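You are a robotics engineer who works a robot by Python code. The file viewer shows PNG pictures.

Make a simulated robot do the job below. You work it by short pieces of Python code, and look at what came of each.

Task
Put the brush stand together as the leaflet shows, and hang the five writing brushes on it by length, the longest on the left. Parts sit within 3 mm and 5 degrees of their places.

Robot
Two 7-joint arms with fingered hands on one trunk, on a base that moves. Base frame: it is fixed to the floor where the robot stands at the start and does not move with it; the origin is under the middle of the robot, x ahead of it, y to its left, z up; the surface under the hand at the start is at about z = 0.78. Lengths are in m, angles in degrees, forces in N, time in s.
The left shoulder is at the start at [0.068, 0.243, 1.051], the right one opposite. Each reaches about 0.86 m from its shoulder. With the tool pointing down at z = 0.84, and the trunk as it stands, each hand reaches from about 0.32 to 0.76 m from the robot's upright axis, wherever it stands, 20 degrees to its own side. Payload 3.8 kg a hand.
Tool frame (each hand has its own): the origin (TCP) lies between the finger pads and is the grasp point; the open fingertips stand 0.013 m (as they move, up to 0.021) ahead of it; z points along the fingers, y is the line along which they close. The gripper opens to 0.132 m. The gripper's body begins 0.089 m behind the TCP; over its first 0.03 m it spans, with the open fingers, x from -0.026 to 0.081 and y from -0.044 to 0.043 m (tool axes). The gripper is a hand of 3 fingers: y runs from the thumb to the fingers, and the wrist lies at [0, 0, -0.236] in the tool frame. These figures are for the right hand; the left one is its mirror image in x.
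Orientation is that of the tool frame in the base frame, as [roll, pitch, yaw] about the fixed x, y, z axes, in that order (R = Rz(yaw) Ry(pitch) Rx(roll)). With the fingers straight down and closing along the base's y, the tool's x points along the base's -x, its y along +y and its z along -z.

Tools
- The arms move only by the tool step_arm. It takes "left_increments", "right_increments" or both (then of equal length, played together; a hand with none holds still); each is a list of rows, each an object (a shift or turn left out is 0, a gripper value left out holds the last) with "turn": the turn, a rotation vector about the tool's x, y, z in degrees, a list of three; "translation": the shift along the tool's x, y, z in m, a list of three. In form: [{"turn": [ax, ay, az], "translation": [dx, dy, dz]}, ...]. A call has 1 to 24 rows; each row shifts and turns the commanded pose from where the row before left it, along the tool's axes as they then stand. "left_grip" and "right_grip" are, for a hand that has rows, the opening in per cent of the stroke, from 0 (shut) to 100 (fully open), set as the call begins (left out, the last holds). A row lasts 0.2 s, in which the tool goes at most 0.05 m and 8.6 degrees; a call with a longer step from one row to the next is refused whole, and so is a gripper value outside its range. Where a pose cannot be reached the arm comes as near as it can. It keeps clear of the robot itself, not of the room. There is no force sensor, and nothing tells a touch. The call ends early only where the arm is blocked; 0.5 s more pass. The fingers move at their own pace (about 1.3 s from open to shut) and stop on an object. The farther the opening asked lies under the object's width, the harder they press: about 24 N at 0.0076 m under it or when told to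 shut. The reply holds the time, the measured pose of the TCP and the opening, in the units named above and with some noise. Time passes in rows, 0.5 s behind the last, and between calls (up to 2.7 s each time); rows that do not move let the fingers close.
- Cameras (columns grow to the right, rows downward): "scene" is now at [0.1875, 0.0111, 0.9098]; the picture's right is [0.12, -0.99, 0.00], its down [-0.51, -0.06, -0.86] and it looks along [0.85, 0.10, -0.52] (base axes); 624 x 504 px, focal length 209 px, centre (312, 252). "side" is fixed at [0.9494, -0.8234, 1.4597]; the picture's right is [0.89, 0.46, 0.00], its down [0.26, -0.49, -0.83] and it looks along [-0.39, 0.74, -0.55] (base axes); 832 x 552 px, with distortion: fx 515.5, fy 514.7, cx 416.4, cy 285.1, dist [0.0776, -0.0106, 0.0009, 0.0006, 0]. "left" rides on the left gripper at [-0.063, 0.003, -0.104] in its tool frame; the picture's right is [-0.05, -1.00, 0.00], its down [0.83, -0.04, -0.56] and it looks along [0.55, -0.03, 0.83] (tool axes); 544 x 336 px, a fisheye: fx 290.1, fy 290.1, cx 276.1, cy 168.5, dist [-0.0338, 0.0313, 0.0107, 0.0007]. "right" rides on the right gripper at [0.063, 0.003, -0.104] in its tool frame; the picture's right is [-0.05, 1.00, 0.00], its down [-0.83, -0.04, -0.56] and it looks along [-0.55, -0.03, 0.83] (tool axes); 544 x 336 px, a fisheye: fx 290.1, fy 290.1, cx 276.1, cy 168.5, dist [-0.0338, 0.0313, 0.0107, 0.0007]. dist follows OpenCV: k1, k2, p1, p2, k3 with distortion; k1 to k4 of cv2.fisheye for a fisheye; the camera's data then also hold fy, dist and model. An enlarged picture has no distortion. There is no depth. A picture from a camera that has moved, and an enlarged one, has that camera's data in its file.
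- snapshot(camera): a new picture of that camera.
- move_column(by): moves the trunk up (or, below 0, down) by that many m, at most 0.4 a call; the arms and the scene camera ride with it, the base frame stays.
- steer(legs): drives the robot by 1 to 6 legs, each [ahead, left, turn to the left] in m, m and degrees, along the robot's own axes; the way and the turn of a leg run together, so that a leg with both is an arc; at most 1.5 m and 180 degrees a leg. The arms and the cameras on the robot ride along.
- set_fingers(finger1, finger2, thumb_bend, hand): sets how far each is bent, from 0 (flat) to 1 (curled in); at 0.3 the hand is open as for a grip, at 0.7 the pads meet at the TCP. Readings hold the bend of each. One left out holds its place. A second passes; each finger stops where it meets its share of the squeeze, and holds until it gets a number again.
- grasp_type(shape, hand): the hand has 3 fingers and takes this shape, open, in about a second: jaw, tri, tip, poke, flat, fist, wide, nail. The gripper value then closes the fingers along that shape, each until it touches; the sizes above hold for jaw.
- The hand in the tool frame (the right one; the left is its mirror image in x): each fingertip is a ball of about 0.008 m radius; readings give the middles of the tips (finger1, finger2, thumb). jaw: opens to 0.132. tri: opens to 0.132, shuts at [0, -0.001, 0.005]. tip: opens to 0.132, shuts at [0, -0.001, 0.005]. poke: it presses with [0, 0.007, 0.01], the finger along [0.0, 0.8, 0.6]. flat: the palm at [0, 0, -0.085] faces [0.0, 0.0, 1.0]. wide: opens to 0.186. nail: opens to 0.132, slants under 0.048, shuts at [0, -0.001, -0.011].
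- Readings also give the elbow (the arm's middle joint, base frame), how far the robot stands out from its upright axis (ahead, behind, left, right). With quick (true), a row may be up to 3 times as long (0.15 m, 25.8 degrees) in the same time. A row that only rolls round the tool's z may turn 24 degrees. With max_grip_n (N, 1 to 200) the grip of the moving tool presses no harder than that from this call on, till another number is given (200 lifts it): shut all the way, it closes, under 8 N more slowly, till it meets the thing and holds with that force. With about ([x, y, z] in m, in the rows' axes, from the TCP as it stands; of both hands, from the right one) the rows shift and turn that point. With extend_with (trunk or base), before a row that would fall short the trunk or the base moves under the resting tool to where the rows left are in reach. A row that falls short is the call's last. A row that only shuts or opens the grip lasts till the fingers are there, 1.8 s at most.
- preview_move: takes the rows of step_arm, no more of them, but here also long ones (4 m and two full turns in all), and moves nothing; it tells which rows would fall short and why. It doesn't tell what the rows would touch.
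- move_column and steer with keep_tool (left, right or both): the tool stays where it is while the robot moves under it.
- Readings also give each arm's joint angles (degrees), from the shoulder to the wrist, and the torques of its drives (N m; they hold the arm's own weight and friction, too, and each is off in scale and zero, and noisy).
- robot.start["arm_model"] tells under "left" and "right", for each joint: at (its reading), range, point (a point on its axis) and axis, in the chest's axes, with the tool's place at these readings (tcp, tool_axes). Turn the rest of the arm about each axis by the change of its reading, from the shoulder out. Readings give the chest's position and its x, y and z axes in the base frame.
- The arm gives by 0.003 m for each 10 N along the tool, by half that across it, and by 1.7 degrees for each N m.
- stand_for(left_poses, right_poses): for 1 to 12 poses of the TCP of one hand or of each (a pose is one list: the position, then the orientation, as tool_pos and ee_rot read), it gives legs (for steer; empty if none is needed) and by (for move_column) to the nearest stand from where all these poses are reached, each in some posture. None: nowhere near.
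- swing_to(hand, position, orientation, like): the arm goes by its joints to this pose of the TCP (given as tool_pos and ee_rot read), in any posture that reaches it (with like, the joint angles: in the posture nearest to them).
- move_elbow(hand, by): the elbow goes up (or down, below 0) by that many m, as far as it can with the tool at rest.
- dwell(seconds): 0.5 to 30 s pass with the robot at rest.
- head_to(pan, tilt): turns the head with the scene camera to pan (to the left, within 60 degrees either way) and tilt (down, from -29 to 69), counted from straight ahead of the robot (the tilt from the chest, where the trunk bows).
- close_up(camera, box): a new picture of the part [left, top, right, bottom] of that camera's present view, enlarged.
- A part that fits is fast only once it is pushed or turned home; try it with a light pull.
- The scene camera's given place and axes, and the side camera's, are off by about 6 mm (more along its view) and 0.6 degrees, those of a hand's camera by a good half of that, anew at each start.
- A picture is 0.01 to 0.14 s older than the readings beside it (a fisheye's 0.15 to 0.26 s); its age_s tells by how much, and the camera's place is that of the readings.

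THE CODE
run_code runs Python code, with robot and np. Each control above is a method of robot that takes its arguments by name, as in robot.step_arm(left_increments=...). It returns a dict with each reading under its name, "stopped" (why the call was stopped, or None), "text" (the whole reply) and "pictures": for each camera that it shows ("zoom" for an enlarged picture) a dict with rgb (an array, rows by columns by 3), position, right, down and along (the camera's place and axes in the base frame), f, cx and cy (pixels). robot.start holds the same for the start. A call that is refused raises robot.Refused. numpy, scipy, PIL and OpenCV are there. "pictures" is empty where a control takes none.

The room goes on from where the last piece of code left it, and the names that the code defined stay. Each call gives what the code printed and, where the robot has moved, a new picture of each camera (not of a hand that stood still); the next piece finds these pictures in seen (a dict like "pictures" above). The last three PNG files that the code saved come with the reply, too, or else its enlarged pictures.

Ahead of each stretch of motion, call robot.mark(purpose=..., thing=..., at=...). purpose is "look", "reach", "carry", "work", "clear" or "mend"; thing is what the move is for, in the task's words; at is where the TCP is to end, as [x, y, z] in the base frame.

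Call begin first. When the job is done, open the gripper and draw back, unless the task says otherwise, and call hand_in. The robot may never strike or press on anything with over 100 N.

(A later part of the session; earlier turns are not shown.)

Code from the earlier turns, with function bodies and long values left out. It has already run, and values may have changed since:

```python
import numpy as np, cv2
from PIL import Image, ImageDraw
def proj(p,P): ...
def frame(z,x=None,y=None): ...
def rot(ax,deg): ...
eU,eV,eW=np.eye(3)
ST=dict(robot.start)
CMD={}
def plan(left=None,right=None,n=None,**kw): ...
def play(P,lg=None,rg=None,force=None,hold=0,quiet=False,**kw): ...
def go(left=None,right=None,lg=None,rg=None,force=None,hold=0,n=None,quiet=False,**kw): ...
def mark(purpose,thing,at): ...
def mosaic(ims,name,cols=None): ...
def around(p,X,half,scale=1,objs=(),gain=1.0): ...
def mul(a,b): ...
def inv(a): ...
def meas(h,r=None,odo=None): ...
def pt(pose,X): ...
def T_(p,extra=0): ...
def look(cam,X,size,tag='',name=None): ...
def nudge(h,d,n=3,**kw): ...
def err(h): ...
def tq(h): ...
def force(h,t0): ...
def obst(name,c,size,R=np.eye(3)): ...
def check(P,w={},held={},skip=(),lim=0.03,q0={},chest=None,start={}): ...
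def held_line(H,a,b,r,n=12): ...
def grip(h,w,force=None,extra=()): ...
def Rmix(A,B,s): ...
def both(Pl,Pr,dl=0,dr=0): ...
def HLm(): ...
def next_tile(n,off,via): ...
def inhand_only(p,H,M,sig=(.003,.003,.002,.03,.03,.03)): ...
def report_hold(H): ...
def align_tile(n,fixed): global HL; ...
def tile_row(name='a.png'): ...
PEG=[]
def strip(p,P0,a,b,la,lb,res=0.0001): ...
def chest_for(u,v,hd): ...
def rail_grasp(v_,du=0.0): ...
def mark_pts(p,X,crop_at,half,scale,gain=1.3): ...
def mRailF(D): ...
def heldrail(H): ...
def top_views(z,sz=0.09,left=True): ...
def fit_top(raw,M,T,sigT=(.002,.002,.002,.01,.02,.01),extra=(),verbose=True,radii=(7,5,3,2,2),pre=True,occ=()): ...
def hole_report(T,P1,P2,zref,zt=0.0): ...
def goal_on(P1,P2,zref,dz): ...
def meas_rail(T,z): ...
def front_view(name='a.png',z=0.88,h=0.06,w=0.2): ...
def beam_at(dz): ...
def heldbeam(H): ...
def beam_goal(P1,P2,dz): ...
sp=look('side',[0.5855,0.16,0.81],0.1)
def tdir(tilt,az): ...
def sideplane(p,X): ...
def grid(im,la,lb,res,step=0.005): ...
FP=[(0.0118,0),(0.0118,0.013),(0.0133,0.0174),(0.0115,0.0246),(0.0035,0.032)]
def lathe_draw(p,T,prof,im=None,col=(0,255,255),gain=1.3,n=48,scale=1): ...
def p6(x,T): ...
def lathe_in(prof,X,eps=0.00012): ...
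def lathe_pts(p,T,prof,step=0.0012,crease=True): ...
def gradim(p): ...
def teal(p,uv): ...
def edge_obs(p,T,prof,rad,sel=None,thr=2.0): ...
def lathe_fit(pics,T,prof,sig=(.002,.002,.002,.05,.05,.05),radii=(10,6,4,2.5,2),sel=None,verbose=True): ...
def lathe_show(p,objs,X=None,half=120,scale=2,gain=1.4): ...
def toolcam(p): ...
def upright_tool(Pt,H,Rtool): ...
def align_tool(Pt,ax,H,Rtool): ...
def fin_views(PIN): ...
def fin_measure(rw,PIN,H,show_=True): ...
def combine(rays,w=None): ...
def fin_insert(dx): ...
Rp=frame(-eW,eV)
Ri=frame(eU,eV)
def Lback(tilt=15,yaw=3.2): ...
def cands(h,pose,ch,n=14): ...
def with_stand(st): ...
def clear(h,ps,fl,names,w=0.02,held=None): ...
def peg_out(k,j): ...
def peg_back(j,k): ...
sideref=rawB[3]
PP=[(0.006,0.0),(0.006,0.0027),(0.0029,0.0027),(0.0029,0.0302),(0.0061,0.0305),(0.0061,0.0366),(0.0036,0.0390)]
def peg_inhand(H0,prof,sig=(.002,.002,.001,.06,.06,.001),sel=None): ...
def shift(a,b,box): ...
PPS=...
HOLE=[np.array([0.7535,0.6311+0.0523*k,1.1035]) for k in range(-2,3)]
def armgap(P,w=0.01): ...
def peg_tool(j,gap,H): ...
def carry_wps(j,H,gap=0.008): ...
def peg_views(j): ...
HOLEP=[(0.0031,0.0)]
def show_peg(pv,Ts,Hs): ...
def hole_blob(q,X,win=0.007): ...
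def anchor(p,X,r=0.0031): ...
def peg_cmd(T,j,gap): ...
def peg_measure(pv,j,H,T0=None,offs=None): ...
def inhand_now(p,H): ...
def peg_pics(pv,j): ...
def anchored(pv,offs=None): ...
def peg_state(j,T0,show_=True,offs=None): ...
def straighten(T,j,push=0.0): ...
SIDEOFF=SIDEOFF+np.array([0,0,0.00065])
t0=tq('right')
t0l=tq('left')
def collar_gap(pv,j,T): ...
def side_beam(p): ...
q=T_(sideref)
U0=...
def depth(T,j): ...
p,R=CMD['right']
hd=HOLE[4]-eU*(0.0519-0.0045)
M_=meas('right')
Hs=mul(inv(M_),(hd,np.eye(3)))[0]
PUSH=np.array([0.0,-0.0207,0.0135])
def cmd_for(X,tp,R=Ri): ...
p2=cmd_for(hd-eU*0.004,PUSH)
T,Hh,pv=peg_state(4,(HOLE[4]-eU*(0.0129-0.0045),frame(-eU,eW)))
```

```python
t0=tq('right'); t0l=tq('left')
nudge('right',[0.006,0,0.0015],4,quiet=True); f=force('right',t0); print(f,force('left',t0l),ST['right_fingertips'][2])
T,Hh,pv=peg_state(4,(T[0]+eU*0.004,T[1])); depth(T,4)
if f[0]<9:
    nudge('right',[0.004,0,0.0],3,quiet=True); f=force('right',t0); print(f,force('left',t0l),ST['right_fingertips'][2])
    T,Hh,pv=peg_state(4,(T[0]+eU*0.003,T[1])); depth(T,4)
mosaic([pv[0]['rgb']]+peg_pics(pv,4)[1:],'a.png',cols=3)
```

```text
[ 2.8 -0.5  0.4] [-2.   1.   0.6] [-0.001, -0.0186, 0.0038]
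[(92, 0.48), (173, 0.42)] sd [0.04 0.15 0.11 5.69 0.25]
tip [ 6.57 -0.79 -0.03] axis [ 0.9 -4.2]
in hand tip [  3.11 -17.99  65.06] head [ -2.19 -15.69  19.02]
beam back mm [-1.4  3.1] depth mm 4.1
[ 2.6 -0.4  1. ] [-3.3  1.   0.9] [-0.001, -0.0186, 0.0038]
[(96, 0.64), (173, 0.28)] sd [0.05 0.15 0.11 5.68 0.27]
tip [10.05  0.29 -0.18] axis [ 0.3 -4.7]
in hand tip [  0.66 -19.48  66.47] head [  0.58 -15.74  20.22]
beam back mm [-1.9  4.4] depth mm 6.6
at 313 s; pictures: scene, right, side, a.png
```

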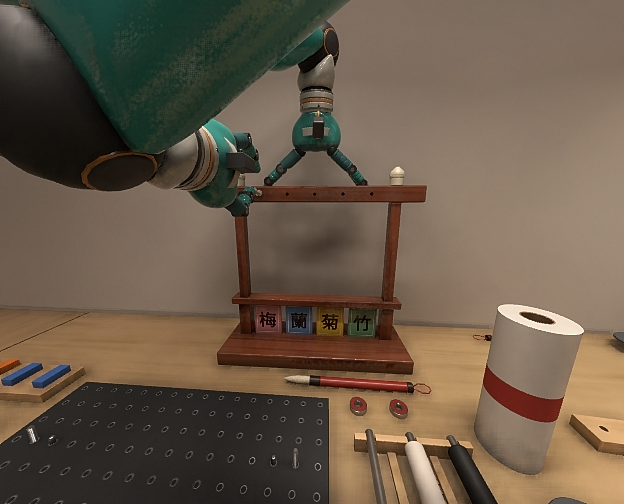

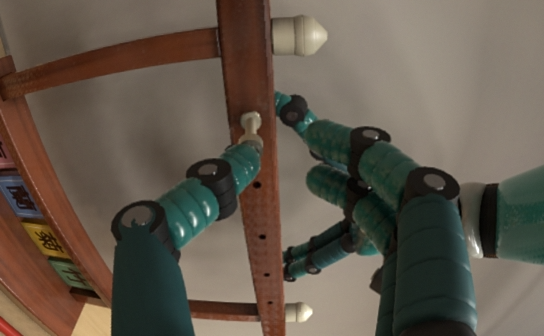

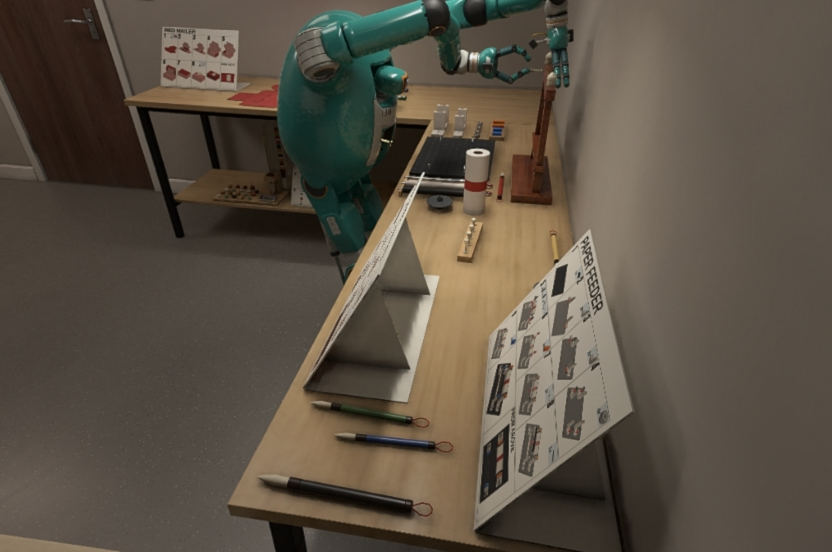

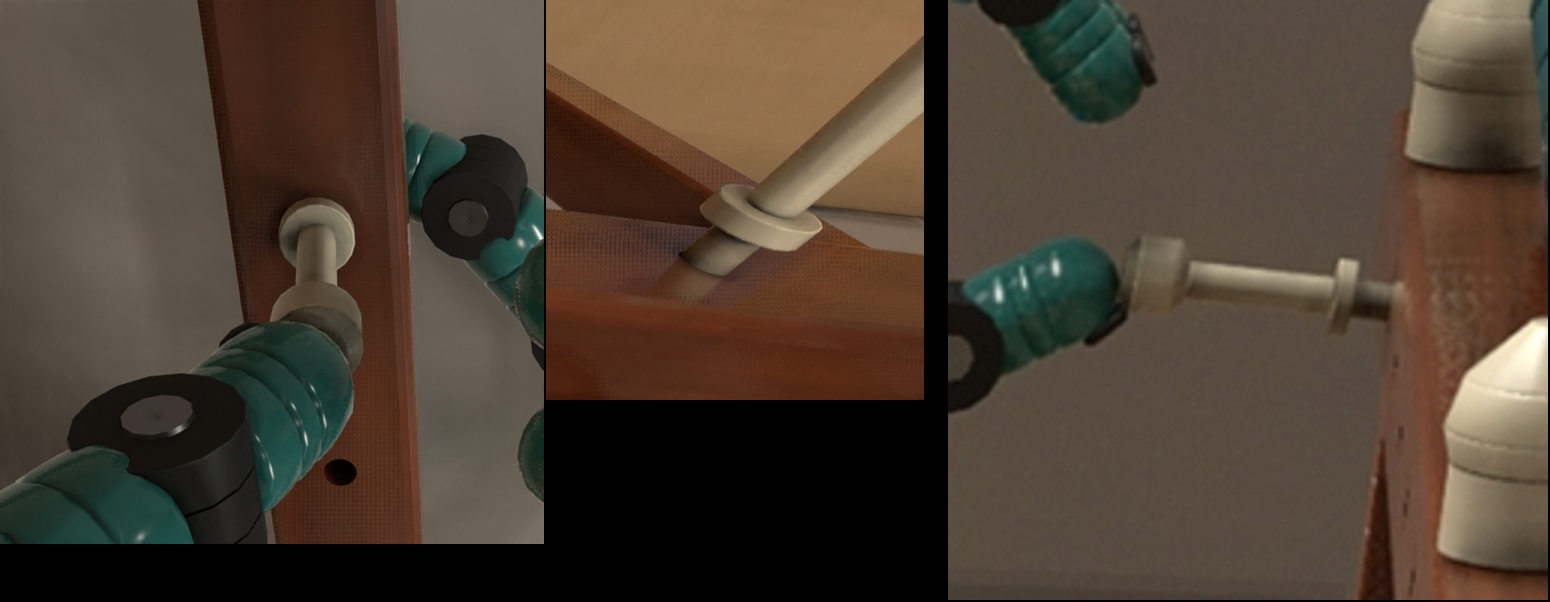

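```python
nudge('right',[0.004,0,-0.003],3,quiet=True); f=force('right',t0); print(f,force('left',t0l),ST['right_fingertips'][2])
T,Hh,pv=peg_state(4,(T[0]+eU*0.0035,Rmix(T[1],frame(-eU,T[1][:,0]),0.6))); d=depth(T,4)
if f[0]<9:
    nudge('right',[0.0129-d+0.0015,0,0.0],3,quiet=True); f=force('right',t0); print(f,force('left',t0l),ST['right_fingertips'][2])
    T,Hh,pv=peg_state(4,(T[0]+eU*(0.0129-d),T[1])); depth(T,4)
mosaic([pv[0]['rgb']]+peg_pics(pv,4)[1:],'a.png',cols=3)
```

```text
[ 6.9 -0.   0.8] [-4.8  0.9 -0. ] [-0.001, -0.0186, 0.0038]
[(108, 0.72), (172, 0.26)] sd [0.04 0.14 0.1  5.7  0.24]
tip [12.38  1.71 -0.32] axis [ 0.4 -2.1]
in hand tip [  0.78 -17.34  66.99] head [  1.44 -17.77  20.6 ]
beam back mm [-2.4  6. ] depth mm 7.6
[10.6 -0.3  1.7] [-7.6  1.6 -0.7] [-0.001, -0.0186, 0.0038]
[(116, 0.79), (172, 0.26)] sd [0.04 0.13 0.1  5.69 0.28]
tip [16.66  2.15 -0.19] axis [-3.2 -0.8]
in hand tip [ -1.99 -15.75  65.1 ] head [  2.63 -17.16  18.95]
beam back mm [-3.5  9.4] depth mm 9.2
at 316 s; pictures: scene, right, side, a.png
```

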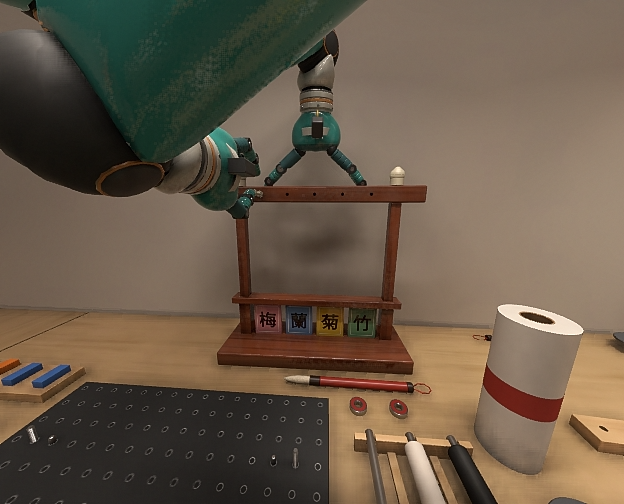

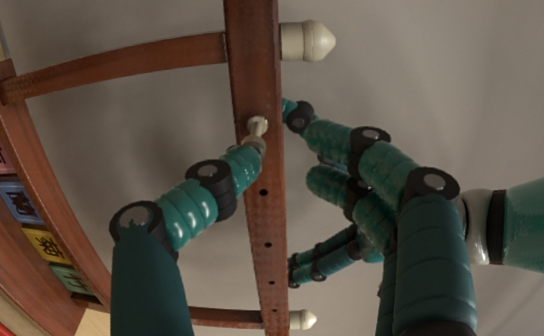

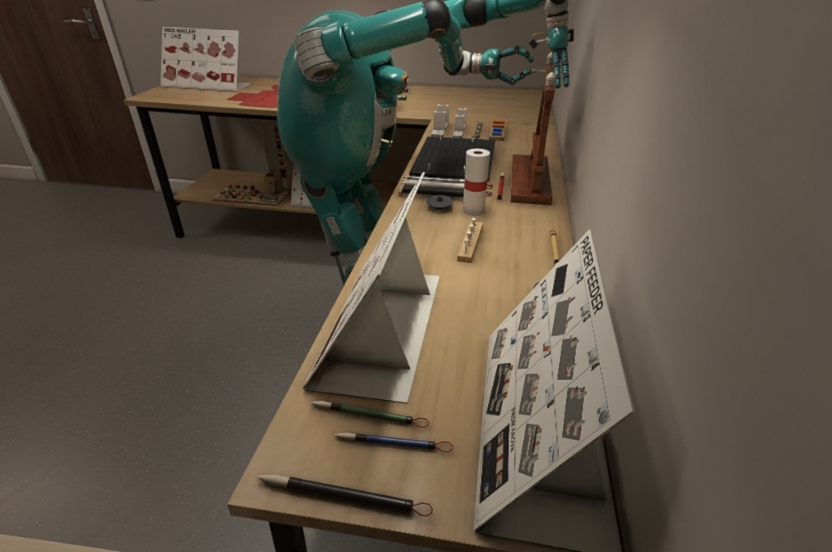

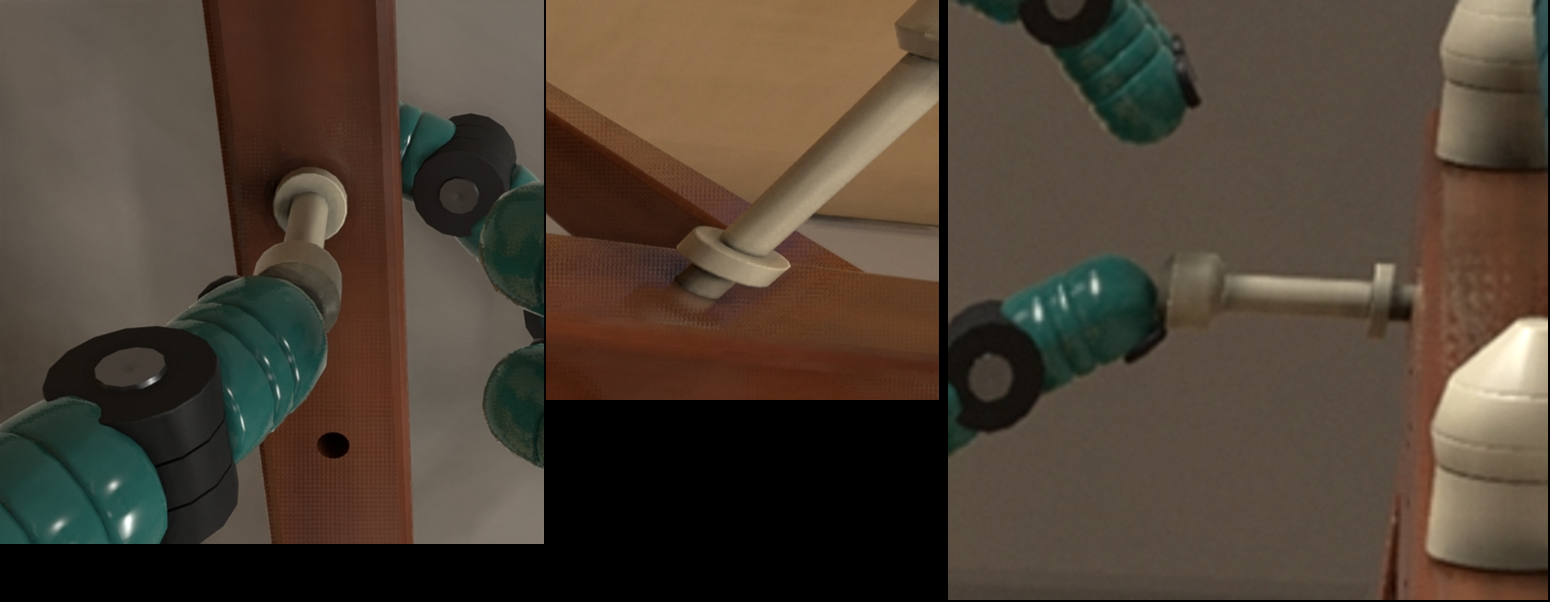

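```python
LB0=CMD['left']
def left_press(dth,dfi):
    """left thumb / finger contact moved towards the robot by so much, from the rest pose"""
    p,R=LB0; th=(dth-dfi)/0.2; return (p-eU*(dth+dfi)/2, rot(eW,np.degrees(th))@R)
go(left=[left_press(0.0075,-0.002)],n=4,quiet=True); f=force('right',t0); print(f,force('left',t0l))
T,Hh,pv=peg_state(4,(T[0]-eU*0.002,T[1])); d=depth(T,4)
mosaic([pv[0]['rgb']]+peg_pics(pv,4)[1:],'a.png',cols=3)
```

```text
[11.4 -0.5  2.3] [-9.8  1.6  0.7]
[(74, 0.62), (167, 0.41)] sd [0.05 0.16 0.12 5.31 0.34]
tip [16.42  2.02 -0.28] axis [0.2 0.7]
in hand tip [ -3.42 -17.65  65.7 ] head [  0.39 -15.73  19.5 ]
beam back mm [-5.2  5.4] depth mm 12.6
at 317 s; pictures: scene, side, a.png
```

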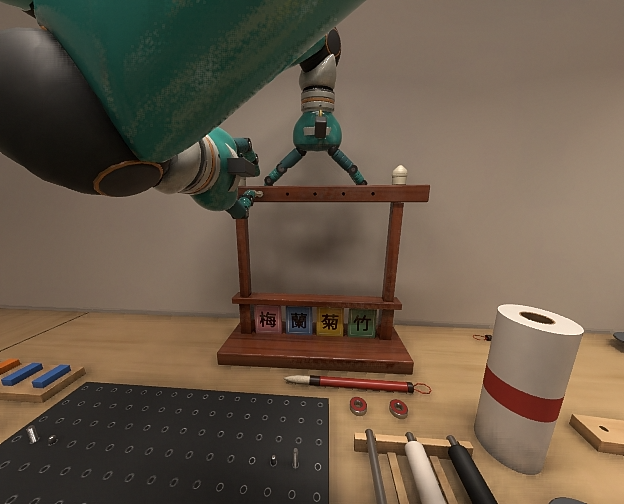

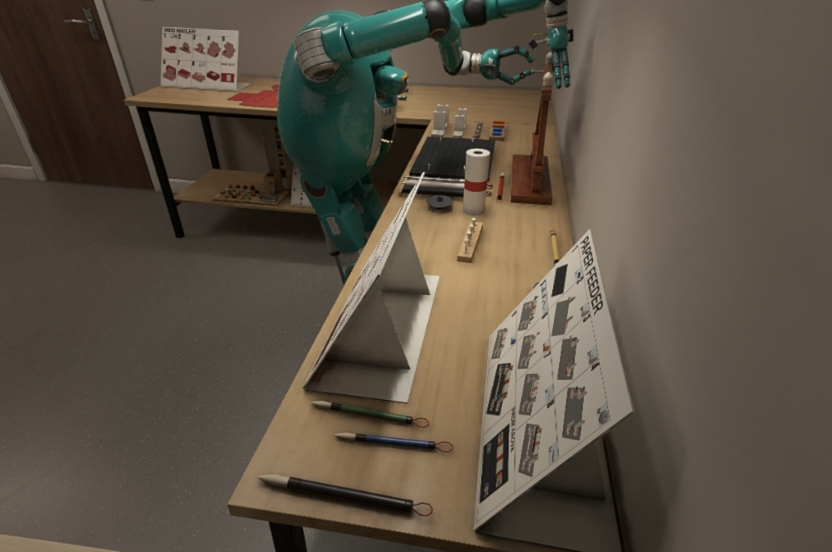

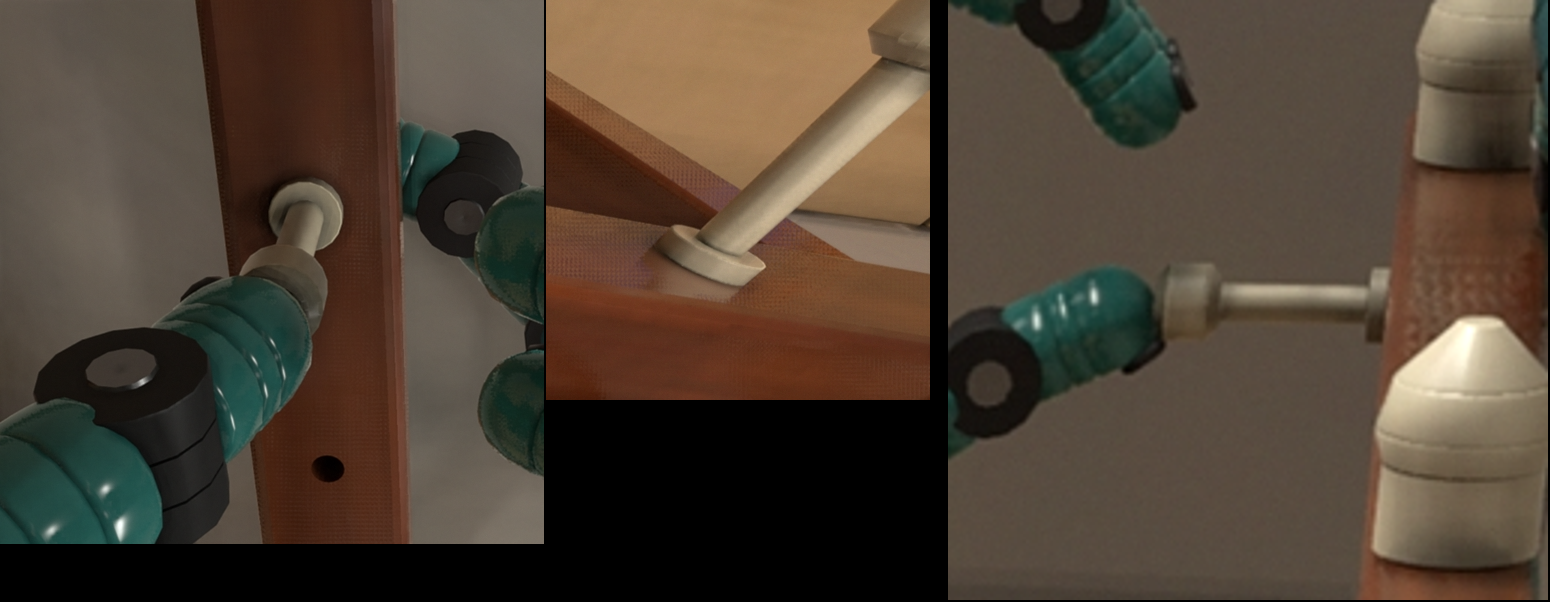

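```python
sp2=look('side',[0.59,0.14,0.82],0.1); q=T_(sp2); q0_=T_(sp)
PEGN={}
for k,du in ((1,0.005),(2,0.002),(3,-0.001),(4,-0.004)):
    A=lathe_fit([q0_],(np.array([PEG[k][0],PEG[k][1],0.7945]),np.eye(3)),PP,sig=(.002,.0001,.003,.001,.001,.001),radii=(10,6,3,2),sel=lambda X:X[:,2]>0.028,verbose=False)
    B=lathe_fit([q],(A[0]+[du,0,0],np.eye(3)),PP,sig=(.003,.002,.0001,.001,.001,.001),radii=(12,6,3,2),sel=lambda X:X[:,2]>0.028,verbose=False)
    print(k,A[0],(B[0]-A[0])*1000); PEGN[k]=B
mosaic([lathe_show(q,[(B,PP) for B in PEGN.values()],[0.59,0.14,0.82],160,2)],'a.png')
```

```text
1 [0.5857 0.2005 0.7956] [5.9312 0.3374 0.0018]
2 [0.5855 0.1601 0.7957] [2.8087 0.6908 0.004 ]
3 [0.5851 0.1202 0.7956] [0.0311 0.85   0.0045]
4 [0.5846 0.0801 0.7954] [-2.8295  1.1671  0.006 ]
at 317 s; pictures: a.png
```

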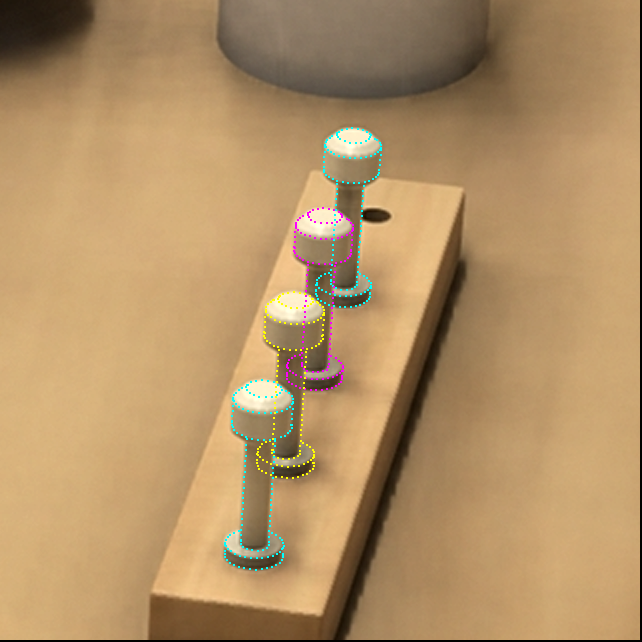

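```python
obst('peg4',HOLE[4]-eU*0.02,[0.04,0.012,0.012])
def pick_pose(k): return np.array([PEGN[k][0][0]+0.002,PEGN[k][0][1]+0.0082,0.8348])
def back_wps(k):
    p,R=CMD['right']; a=pick_pose(k)
    return [(p-eU*0.012,R,0.2),(np.array([0.675,p[1]-0.005,p[2]-0.003]),R,0.6),(np.array([0.66,max(p[1]-0.10,0.44),1.10]),Rmix(Rp,R,0.92)),(np.array([0.63,0.35,1.06]),Rmix(Rp,R,0.45)),(a+[0.005,0.01,0.12],Rp),(a+[0,0,0.024],Rp,0.5)]
Pr=plan(right=back_wps(1))['right']; Pl=plan(left=[LB0],n=2)['left']; print(len(Pl),len(Pr),[round(x[0][0],4) for x in Pr[:5]])
P=both(Pl,Pr); check(P,{'right':0.024,'left':0.186},skip=('beam',)); print(armgap(Pr,0.024))
```

```text
2 21 [np.float64(0.7054), np.float64(0.691), np.float64(0.672), np.float64(0.6653), np.float64(0.6593)]
left 21 rows; ik err 0.0 q end [109.  33. -70.  44.  86. -95. -42.] J5 86.0 86.0 J6 -95.0 -95.0 J7 -42.0 -40.0 {'peg4': (23, 0)}
right 21 rows; ik err 0.0 q end [ 102.   64. -117.   83.  111.  -56.   20.] J5 21.0 114.0 J6 -94.0 -47.0 J7 20.0 128.0 {'head': (25, 4), 'pegs': (7, 20), 'peg4': (-5, 0)}
  arms apart 49 0
[46, 60, 65, 50, 54, 60, 79, 106, 132, 159, 190, 215, 235, 246, 259, 273, 285, 292, 300, 309, 314]
at 317 s; pictures: none, as the robot has not moved
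```

```python
def back_wps(k):
    p,R=CMD['right']; a=pick_pose(k)
    return [(p-eU*0.010,R,0.09),(np.array([0.675,p[1]-0.005,p[2]-0.003]),R,0.5),(np.array([0.66,max(p[1]-0.10,0.44),1.10]),Rmix(Rp,R,0.92)),(np.array([0.63,0.35,1.06]),Rmix(Rp,R,0.45)),(a+[0.005,0.01,0.12],Rp),(a+[0,0,0.025],Rp,0.5)]
Pr=plan(right=back_wps(1))['right']; P=both(Pl,Pr,0,1); print(len(P['right']),[round(x[0][0],4) for x in P['right'][:6]])
mark('reach','peg',pick_pose(1))
play(P,rg=0.022,hold=1)
def see_peg(k):
    X=PEGN[k][0]; rp=look('right',X+[0,0,0.022],0.07); qt=toolcam(rp)
    H0=mul(inv(CMD['right']),(X+[0.002,0.002,-0.0005],np.eye(3)))
    H=lathe_fit([qt],H0,PP,sig=(.003,.003,.0003,.002,.002,.001),radii=(25,15,8),verbose=False,sel=lambda X:X[:,2]>0.028)
    H=lathe_fit([qt],H,PP,sig=(.002,.002,.002,.03,.03,.001),radii=(8,5,3,2)); Tc=mul(CMD['right'],H); print('peg (cmd frame)',Tc[0],Tc[1][:2,2],'err',err('right'))
    return H,lathe_show(qt,[(H,PP)],pt(H,[0,0,0.022]),120,2)
H1,im=see_peg(1); print(side_beam(None)-U0); lv=look('left',[0.76,0.66,1.11],0.25)
mosaic([im,lv['rgb']],'a.png')
```

```text
23 [np.float64(0.7098), np.float64(0.7078), np.float64(0.7039), np.float64(0.6913), np.float64(0.6726), np.float64(0.6659)]
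left p [0.7997 0.6305 1.0987] err mm [ 1.9 -0.5 -0.3] deg [ 0.21 -0.19 -0.24] w 0.1852 q [108  32 -70  44  86 -95 -42] elb [0.53 0.82 1.26]
right p [0.5921 0.2067 0.8597] err mm [-1.5 -2.4 -0.1] deg [ 0.1   0.1  -0.07] w 0.0219 q [ 106   63 -123   83  116  -54   18] elb [0.35 0.16 1.26]
[(154, 0.43)] sd [0.21 0.03 0.48 0.08 0.13]
peg (cmd frame) [0.5951 0.2027 0.7967] [-0.0032  0.0025] err [-1.4549 -2.3632 -0.1   ]
[0.0001 0.0003]
at 322 s; pictures: scene, right, side, a.png
```

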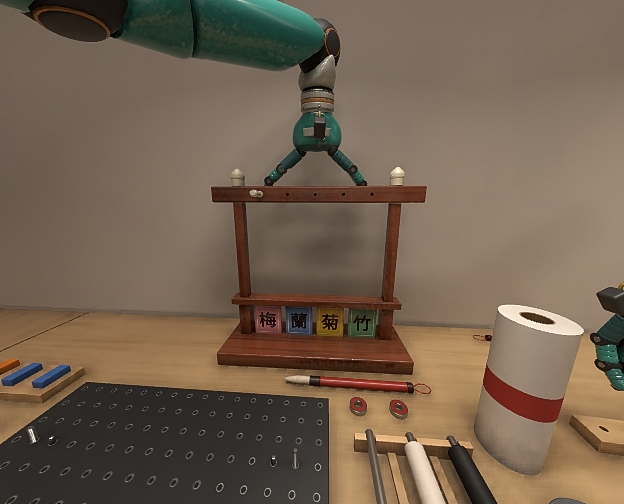

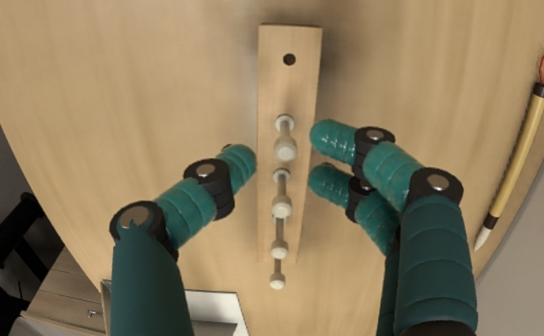

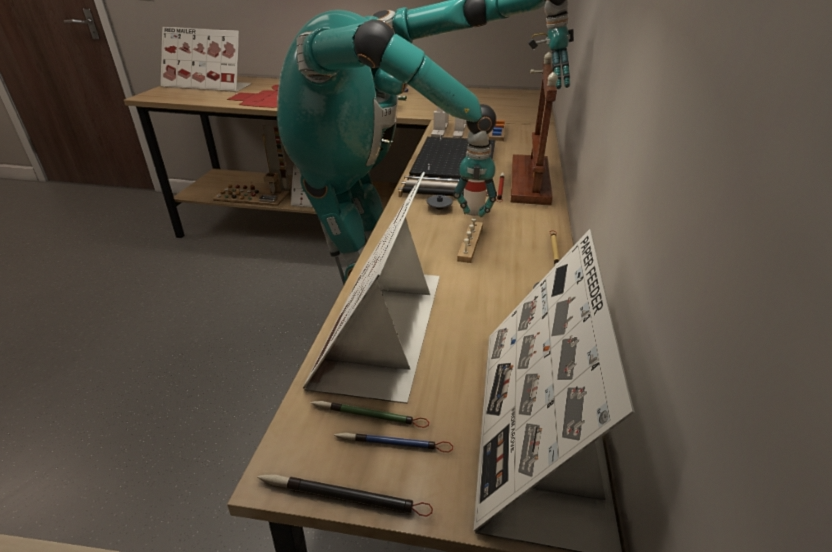

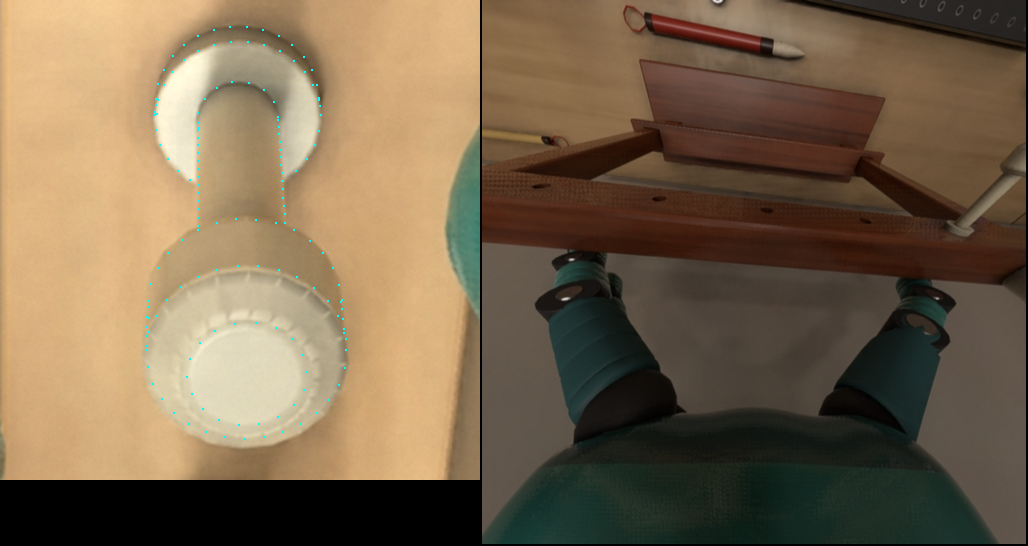

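```python
HC=np.array([-0.006,0.0015,0.005])
def take_peg(H):
    p,R=CMD['right']; g=p+R@(pt(H,[0,0,0.0335])-HC); print('grip at',g)
    go(right=[(g+[0,0,0.012],R,0.3),(g,R,0.2)],rg=0.02,quiet=True)
    grip('right',0.002,force=10,extra=[0,0]); print(ST['right_fingertips'])
    return (HC+[0,0,0.0335],np.diag([1.,-1,-1]))
def side_inhand(H):
    M_=meas('right'); T=mul(M_,H); s=look('side',pt(T,[0,0,0.012]),0.06); q=T_(s); r=look('right',pt(T,[0,0,0.025]),0.06)
    return s,r
H=take_peg(H1)
s,r=side_inhand(H); mosaic([around(T_(s),pt(mul(meas('right'),H),[0,0,0.02]),100,3,(),1.4),r['rgb']],'a.png')
```

```text
grip at [0.5935 0.2088 0.8352]
right p [0.5932 0.2088 0.8341] err mm [-0.4  0.1 -1.1] deg [ 0.1   0.1  -0.07] w 0.0045 q [ 103   61 -122   81  115  -52   18] elb [0.35 0.16 1.25]
[[0.0119, 0.0048, 0.0028], [-0.0127, 0.0132, 0.0052], [0.0003, -0.0086, 0.0032]]
at 325 s; pictures: scene, right, side, a.png
```

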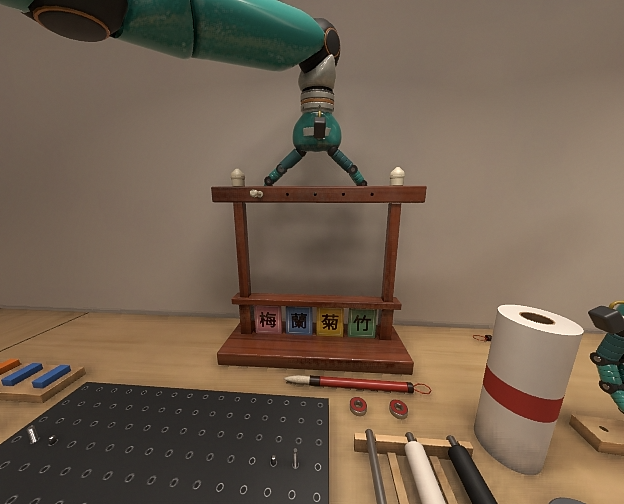

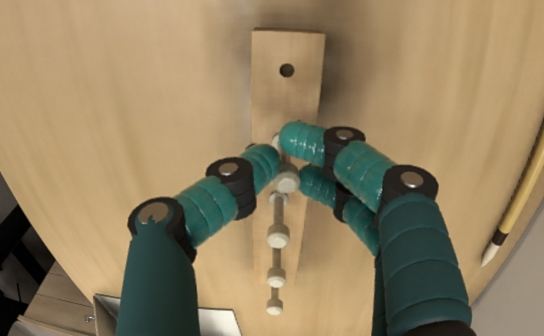

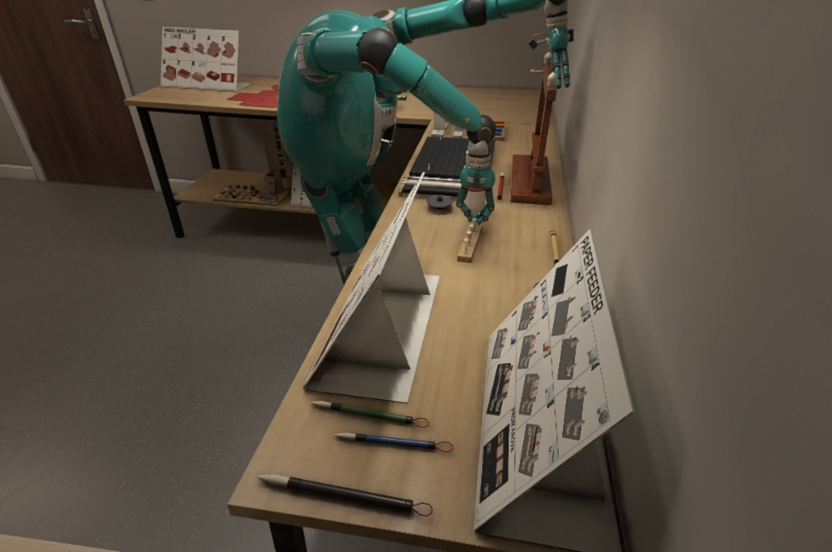

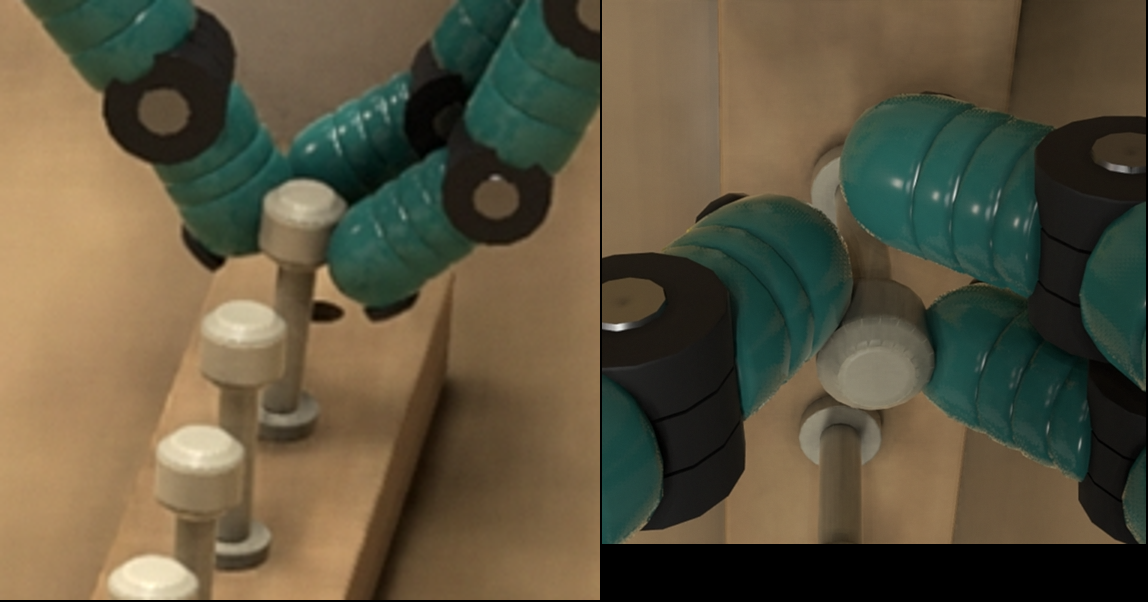

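```python
def peg_measure2(j,T0,loff=None,sel=None):
    pv=peg_views(j); q=T_(pv[2]); qs_=dict(q,position=q['position']-SIDEOFF)
    ql=anchor(pv[1],HOLE[j]) if loff is None else dict(T_(pv[1]),position=T_(pv[1])['position']-loff)
    off=T_(pv[1])['position']-ql['position']
    A=lathe_fit([qs_],T0,PPS,sig=(.003,.0001,.003,.002,.08,.002),radii=(20,12,8,5,3),verbose=False,sel=sel)
    best=None
    for dv in (0,-0.002,0.002,-0.004,0.004):
        B=lathe_fit([ql,qs_],(A[0]+[0,dv,0],A[1]),PPS,sig=(.002,.003,.002,.05,.05,.08),radii=(16,10,6,3,2),verbose=False,sel=sel)
        X,n,tg,w=edge_obs(ql,B,PPS,1.5,sel); sc_=w.sum()
        if best is None or sc_>best[0]: best=(sc_,B)
    T=lathe_fit([ql,qs_],best[1],PPS,sig=(.002,.002,.002,.05,.05,.05),radii=(3,2),sel=sel)
    tip=pt(T,[0,0,-0.0129])-HOLE[j]; print('tip-hole mm',(tip*1000).round(2),'axis deg v,z',np.degrees(-T[1][1:,2]).round(2))
    Hn=(HOLE[j],frame(-eU,eW))
    mosaic([around(T_(pv[0]),pt(T,[0,0,0.012]),200,1,(),1.5),lathe_show(ql,[(T,PPS),(Hn,HOLEP)],pt(T,[0,0,-0.006]),200,1,1.5),lathe_show(qs_,[(T,PPS),(Hn,HOLEP)],pt(T,[0,0,0.008]),100,2,1.5)],'a.png',cols=3)
    return T,off
def carry_peg(j,H,gap=0.008,left=None):
    p,R=CMD['right']; wps=[(p+[0,0,0.018],R,0.2)]+carry_wps(j,H,gap)
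    Pr=plan(right=wps)['right']; P={'right':Pr} if left is None else both(left,Pr,0,0)
    check({'right':Pr},{'right':0.005},held={'right':held_line(H,[0,0,-0.011],[0,0,0.03],0.004,6)}); print(min(armgap(Pr)))
    return P
H=(np.array([-0.006,0.0,0.0375]),rot(np.array([1.,0,0]),3.5)@np.diag([1.,-1,-1])); print(pt(H,[0,0,0.0335]))
P=carry_peg(3,H)
mark('carry','peg',peg_tool(3,-0.004,H)[0])
play(P,hold=2)
T,loff=peg_measure2(3,mul(meas('right'),H)); print(ST['right_fingertips'])
```

```text
[-0.006   0.002   0.0041]
right 20 rows; ik err 0.0 q end [ 116.   10. -105.   96.   10.  -95.  124.] J5 10.0 117.0 J6 -99.0 -46.0 J7 18.0 126.0 {'table': (7, 0), 'beam': (6, 19), 'pegs': (-21, 0), 'peg4': (22, 19)}
  arms apart 46 19
53
right p [0.6931 0.6893 1.1003] err mm [-2.1 -0.1 -0.9] deg [ 0.    0.1  -0.07] w 0.0002 q [ 118    9 -107   97   12  -95  127] elb [0.44 0.44 1.26]
left hole seen off by [1.69 0.2  0.86]
[(84, 0.76), (112, 0.73)] sd [0.04 0.09 0.13 2.8  0.38]
tip-hole mm [-8.94 -8.31  6.7 ] axis deg v,z [-3.44  9.84]
[[0.0115, 0.0029, 0.0032], [-0.0119, 0.012, 0.0051], [-0.0002, -0.0089, 0.004]]
at 329 s; pictures: scene, right, side, a.png
```

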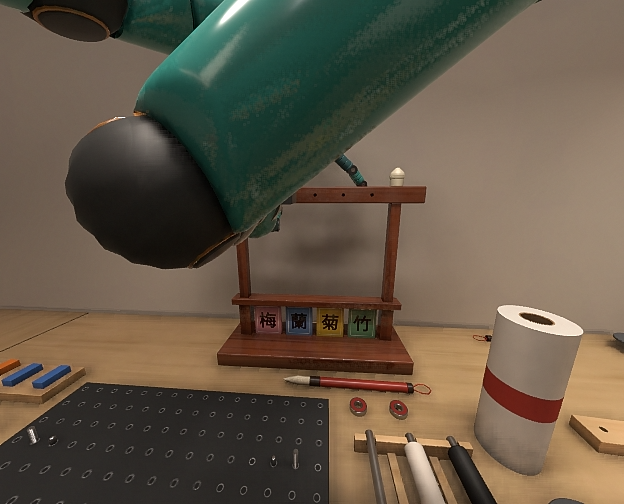

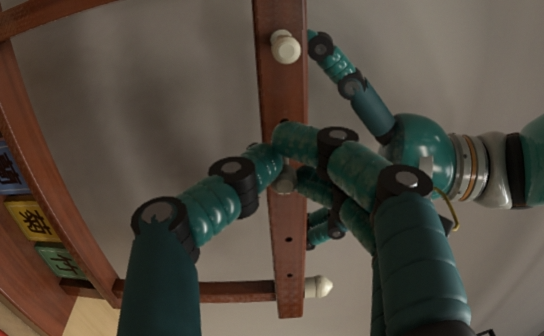

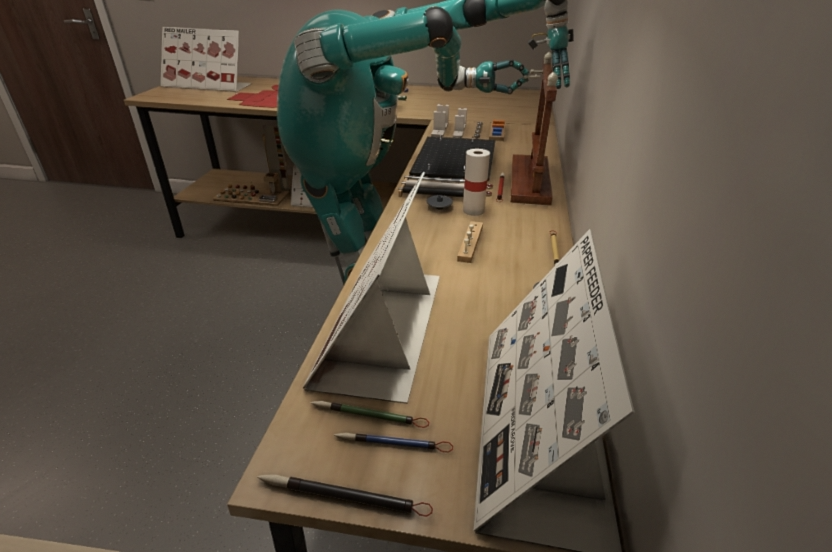

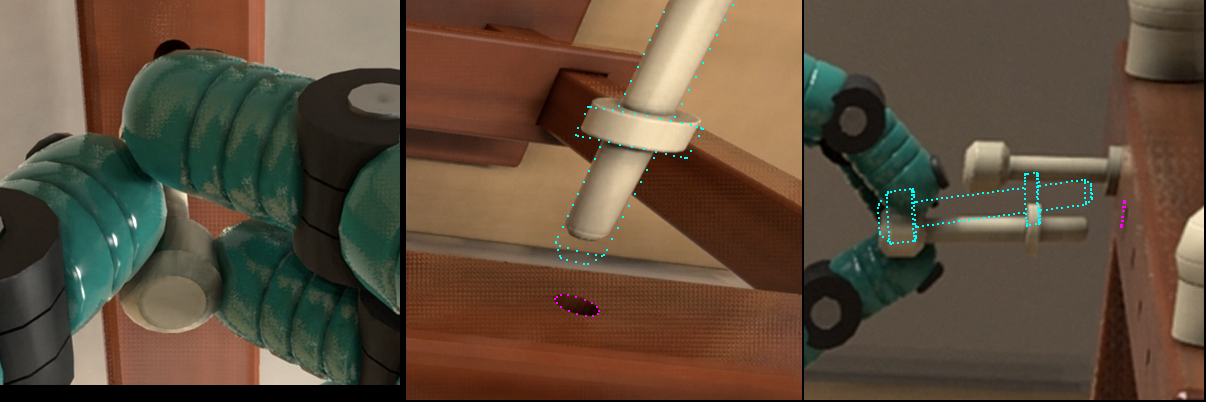

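```python
from scipy.optimize import differential_evolution
def edge_score(q,T,prof,sel=None,XT=None):
    X,Tg=XT; W=T[0]+X@T[1].T; uv=proj(q,W); t=proj(q,W+Tg@T[1].T*1e-4)-uv; t/=np.linalg.norm(t,axis=1)[:,None]+1e-12; n=np.c_[-t[:,1],t[:,0]]
    G=q['_s']; H_,W_=G.shape[:2]; a=uv+1.5*n; b=uv-1.5*n
    f=lambda S:cv2.remap(G,S[None,:,0].astype(np.float32),S[None,:,1].astype(np.float32),cv2.INTER_LINEAR,borderMode=cv2.BORDER_REPLICATE)[0]
    return np.minimum(np.linalg.norm(f(a)-f(b),axis=1),14).mean()
def lathe_search(qs,T0,prof,rng,sel=None,seed=0):
    XT=[]
    for q in qs:
        q['_s']=cv2.GaussianBlur(gradim(q),(0,0),1.0); X,Tg=lathe_pts(q,T0,prof); m=np.ones(len(X),bool) if sel is None else sel(X); XT.append((X[m],Tg[m]))
    o=differential_evolution(lambda x:-sum(edge_score(q,p6(x,T0),prof,XT=xt) for q,xt in zip(qs,XT)),[(-r,r) for r in rng],popsize=14,maxiter=60,tol=1e-3,seed=seed,polish=False,init='sobol')
    return p6(o.x,T0),-o.fun
def peg_measure2(j,T0,loff=None,sel=None,rng=(.004,.005,.006,1e-6,.12,.12),pv=None):
    pv=pv or peg_views(j); q=T_(pv[2]); qs_=dict(q,position=q['position']-SIDEOFF)
    ql=anchor(pv[1],HOLE[j]) if loff is None else dict(T_(pv[1]),position=T_(pv[1])['position']-loff)
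    off=T_(pv[1])['position']-ql['position']; s2=(lambda X:(X[:,2]<0.024)&(sel(X) if sel else True))
    c=[lathe_search([ql,qs_],T0,PPS,rng,s2,seed=s) for s in range(3)]; A=max(c,key=lambda a:a[1]); print([round(a[1],1) for a in c])
    T=lathe_fit([ql,qs_],A[0],PPS,sig=(.002,.002,.002,.05,.05,.05),radii=(3,2),sel=sel)
    tip=pt(T,[0,0,-0.0129])-HOLE[j]; print('tip-hole mm',(tip*1000).round(2),'axis deg v,z',np.degrees(-T[1][1:,2]).round(2))
    Hn=(HOLE[j],frame(-eU,eW))
    mosaic([around(T_(pv[0]),pt(T,[0,0,0.012]),200,1,(),1.5),lathe_show(ql,[(T,PPS),(Hn,HOLEP)],pt(T,[0,0,-0.006]),200,1,1.5),lathe_show(qs_,[(T,PPS),(Hn,HOLEP)],pt(T,[0,0,0.008]),100,2,1.5)],'a.png',cols=3)
    return T,off
import time; t_=time.time()
T,loff=peg_measure2(3,mul(meas('right'),H)); print(time.time()-t_, side_beam(None)-U0)
mosaic([Image.open('a.png')],'b.png')
```

```text
left hole seen off by [1.69 0.2  0.86]
[np.float64(23.6), np.float64(23.6), np.float64(23.6)]
[(114, 0.81), (167, 0.46)] sd [0.03 0.07 0.09 2.85 0.3 ]
tip-hole mm [-7.9  -2.02 -3.72] axis deg v,z [1.51 1.63]
21.689687728881836 [0.0001 0.0003]
at 329 s; pictures: a.png, b.png
```

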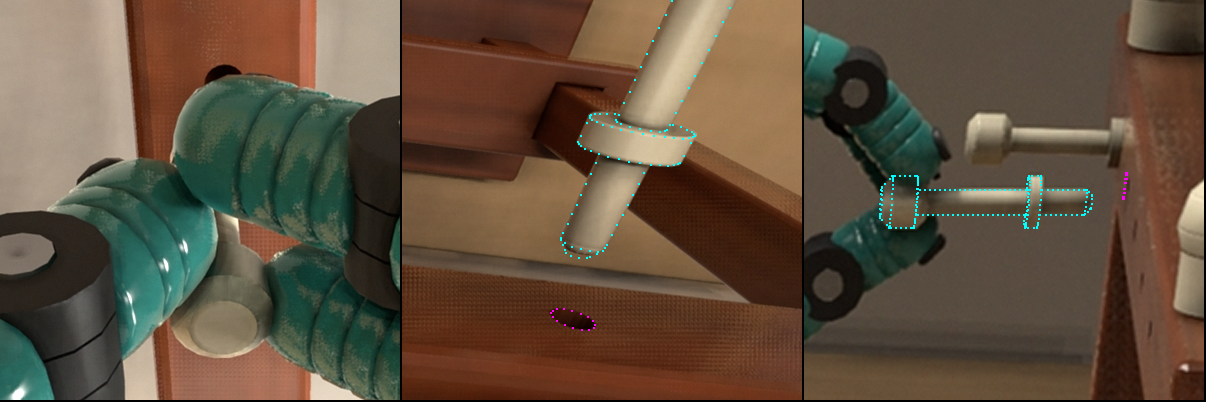

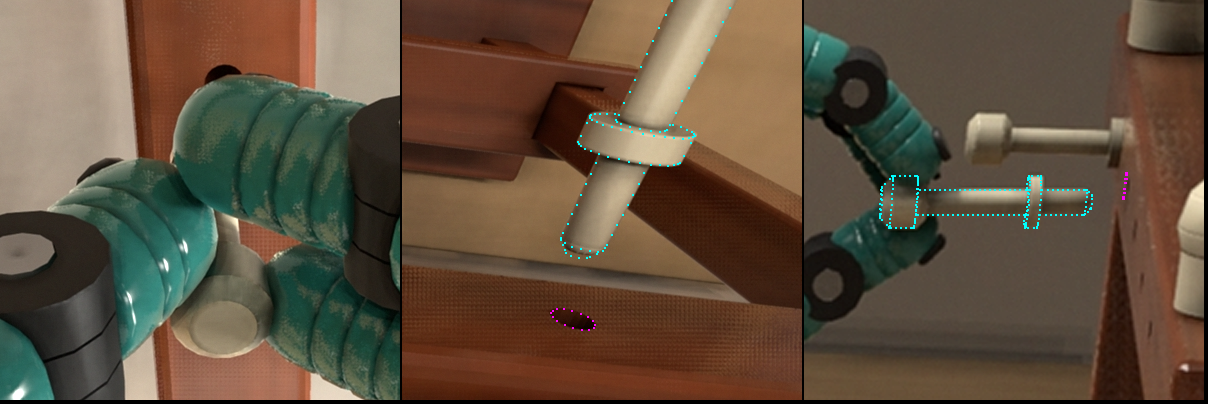

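```python
def peg_close(T,j,loff,gap=0.002):
    c_,Hc=peg_cmd(T,j,gap); go(right=[(c_[0],c_[1],0.1)],n=3,hold=1,quiet=True)
    return peg_measure2(j,mul(c_,Hc),loff,rng=(.003,.003,.003,1e-6,.05,.05))[0]
T=peg_close(T,3,loff)
```

```text
[np.float64(24.5), np.float64(24.5), np.float64(24.5)]
[(125, 0.55), (165, 0.72)] sd [0.04 0.08 0.1  2.85 0.29]
tip-hole mm [-1.23 -0.43  0.39] axis deg v,z [ 0.37 -0.13]
at 331 s; pictures: scene, right, side, a.png
```

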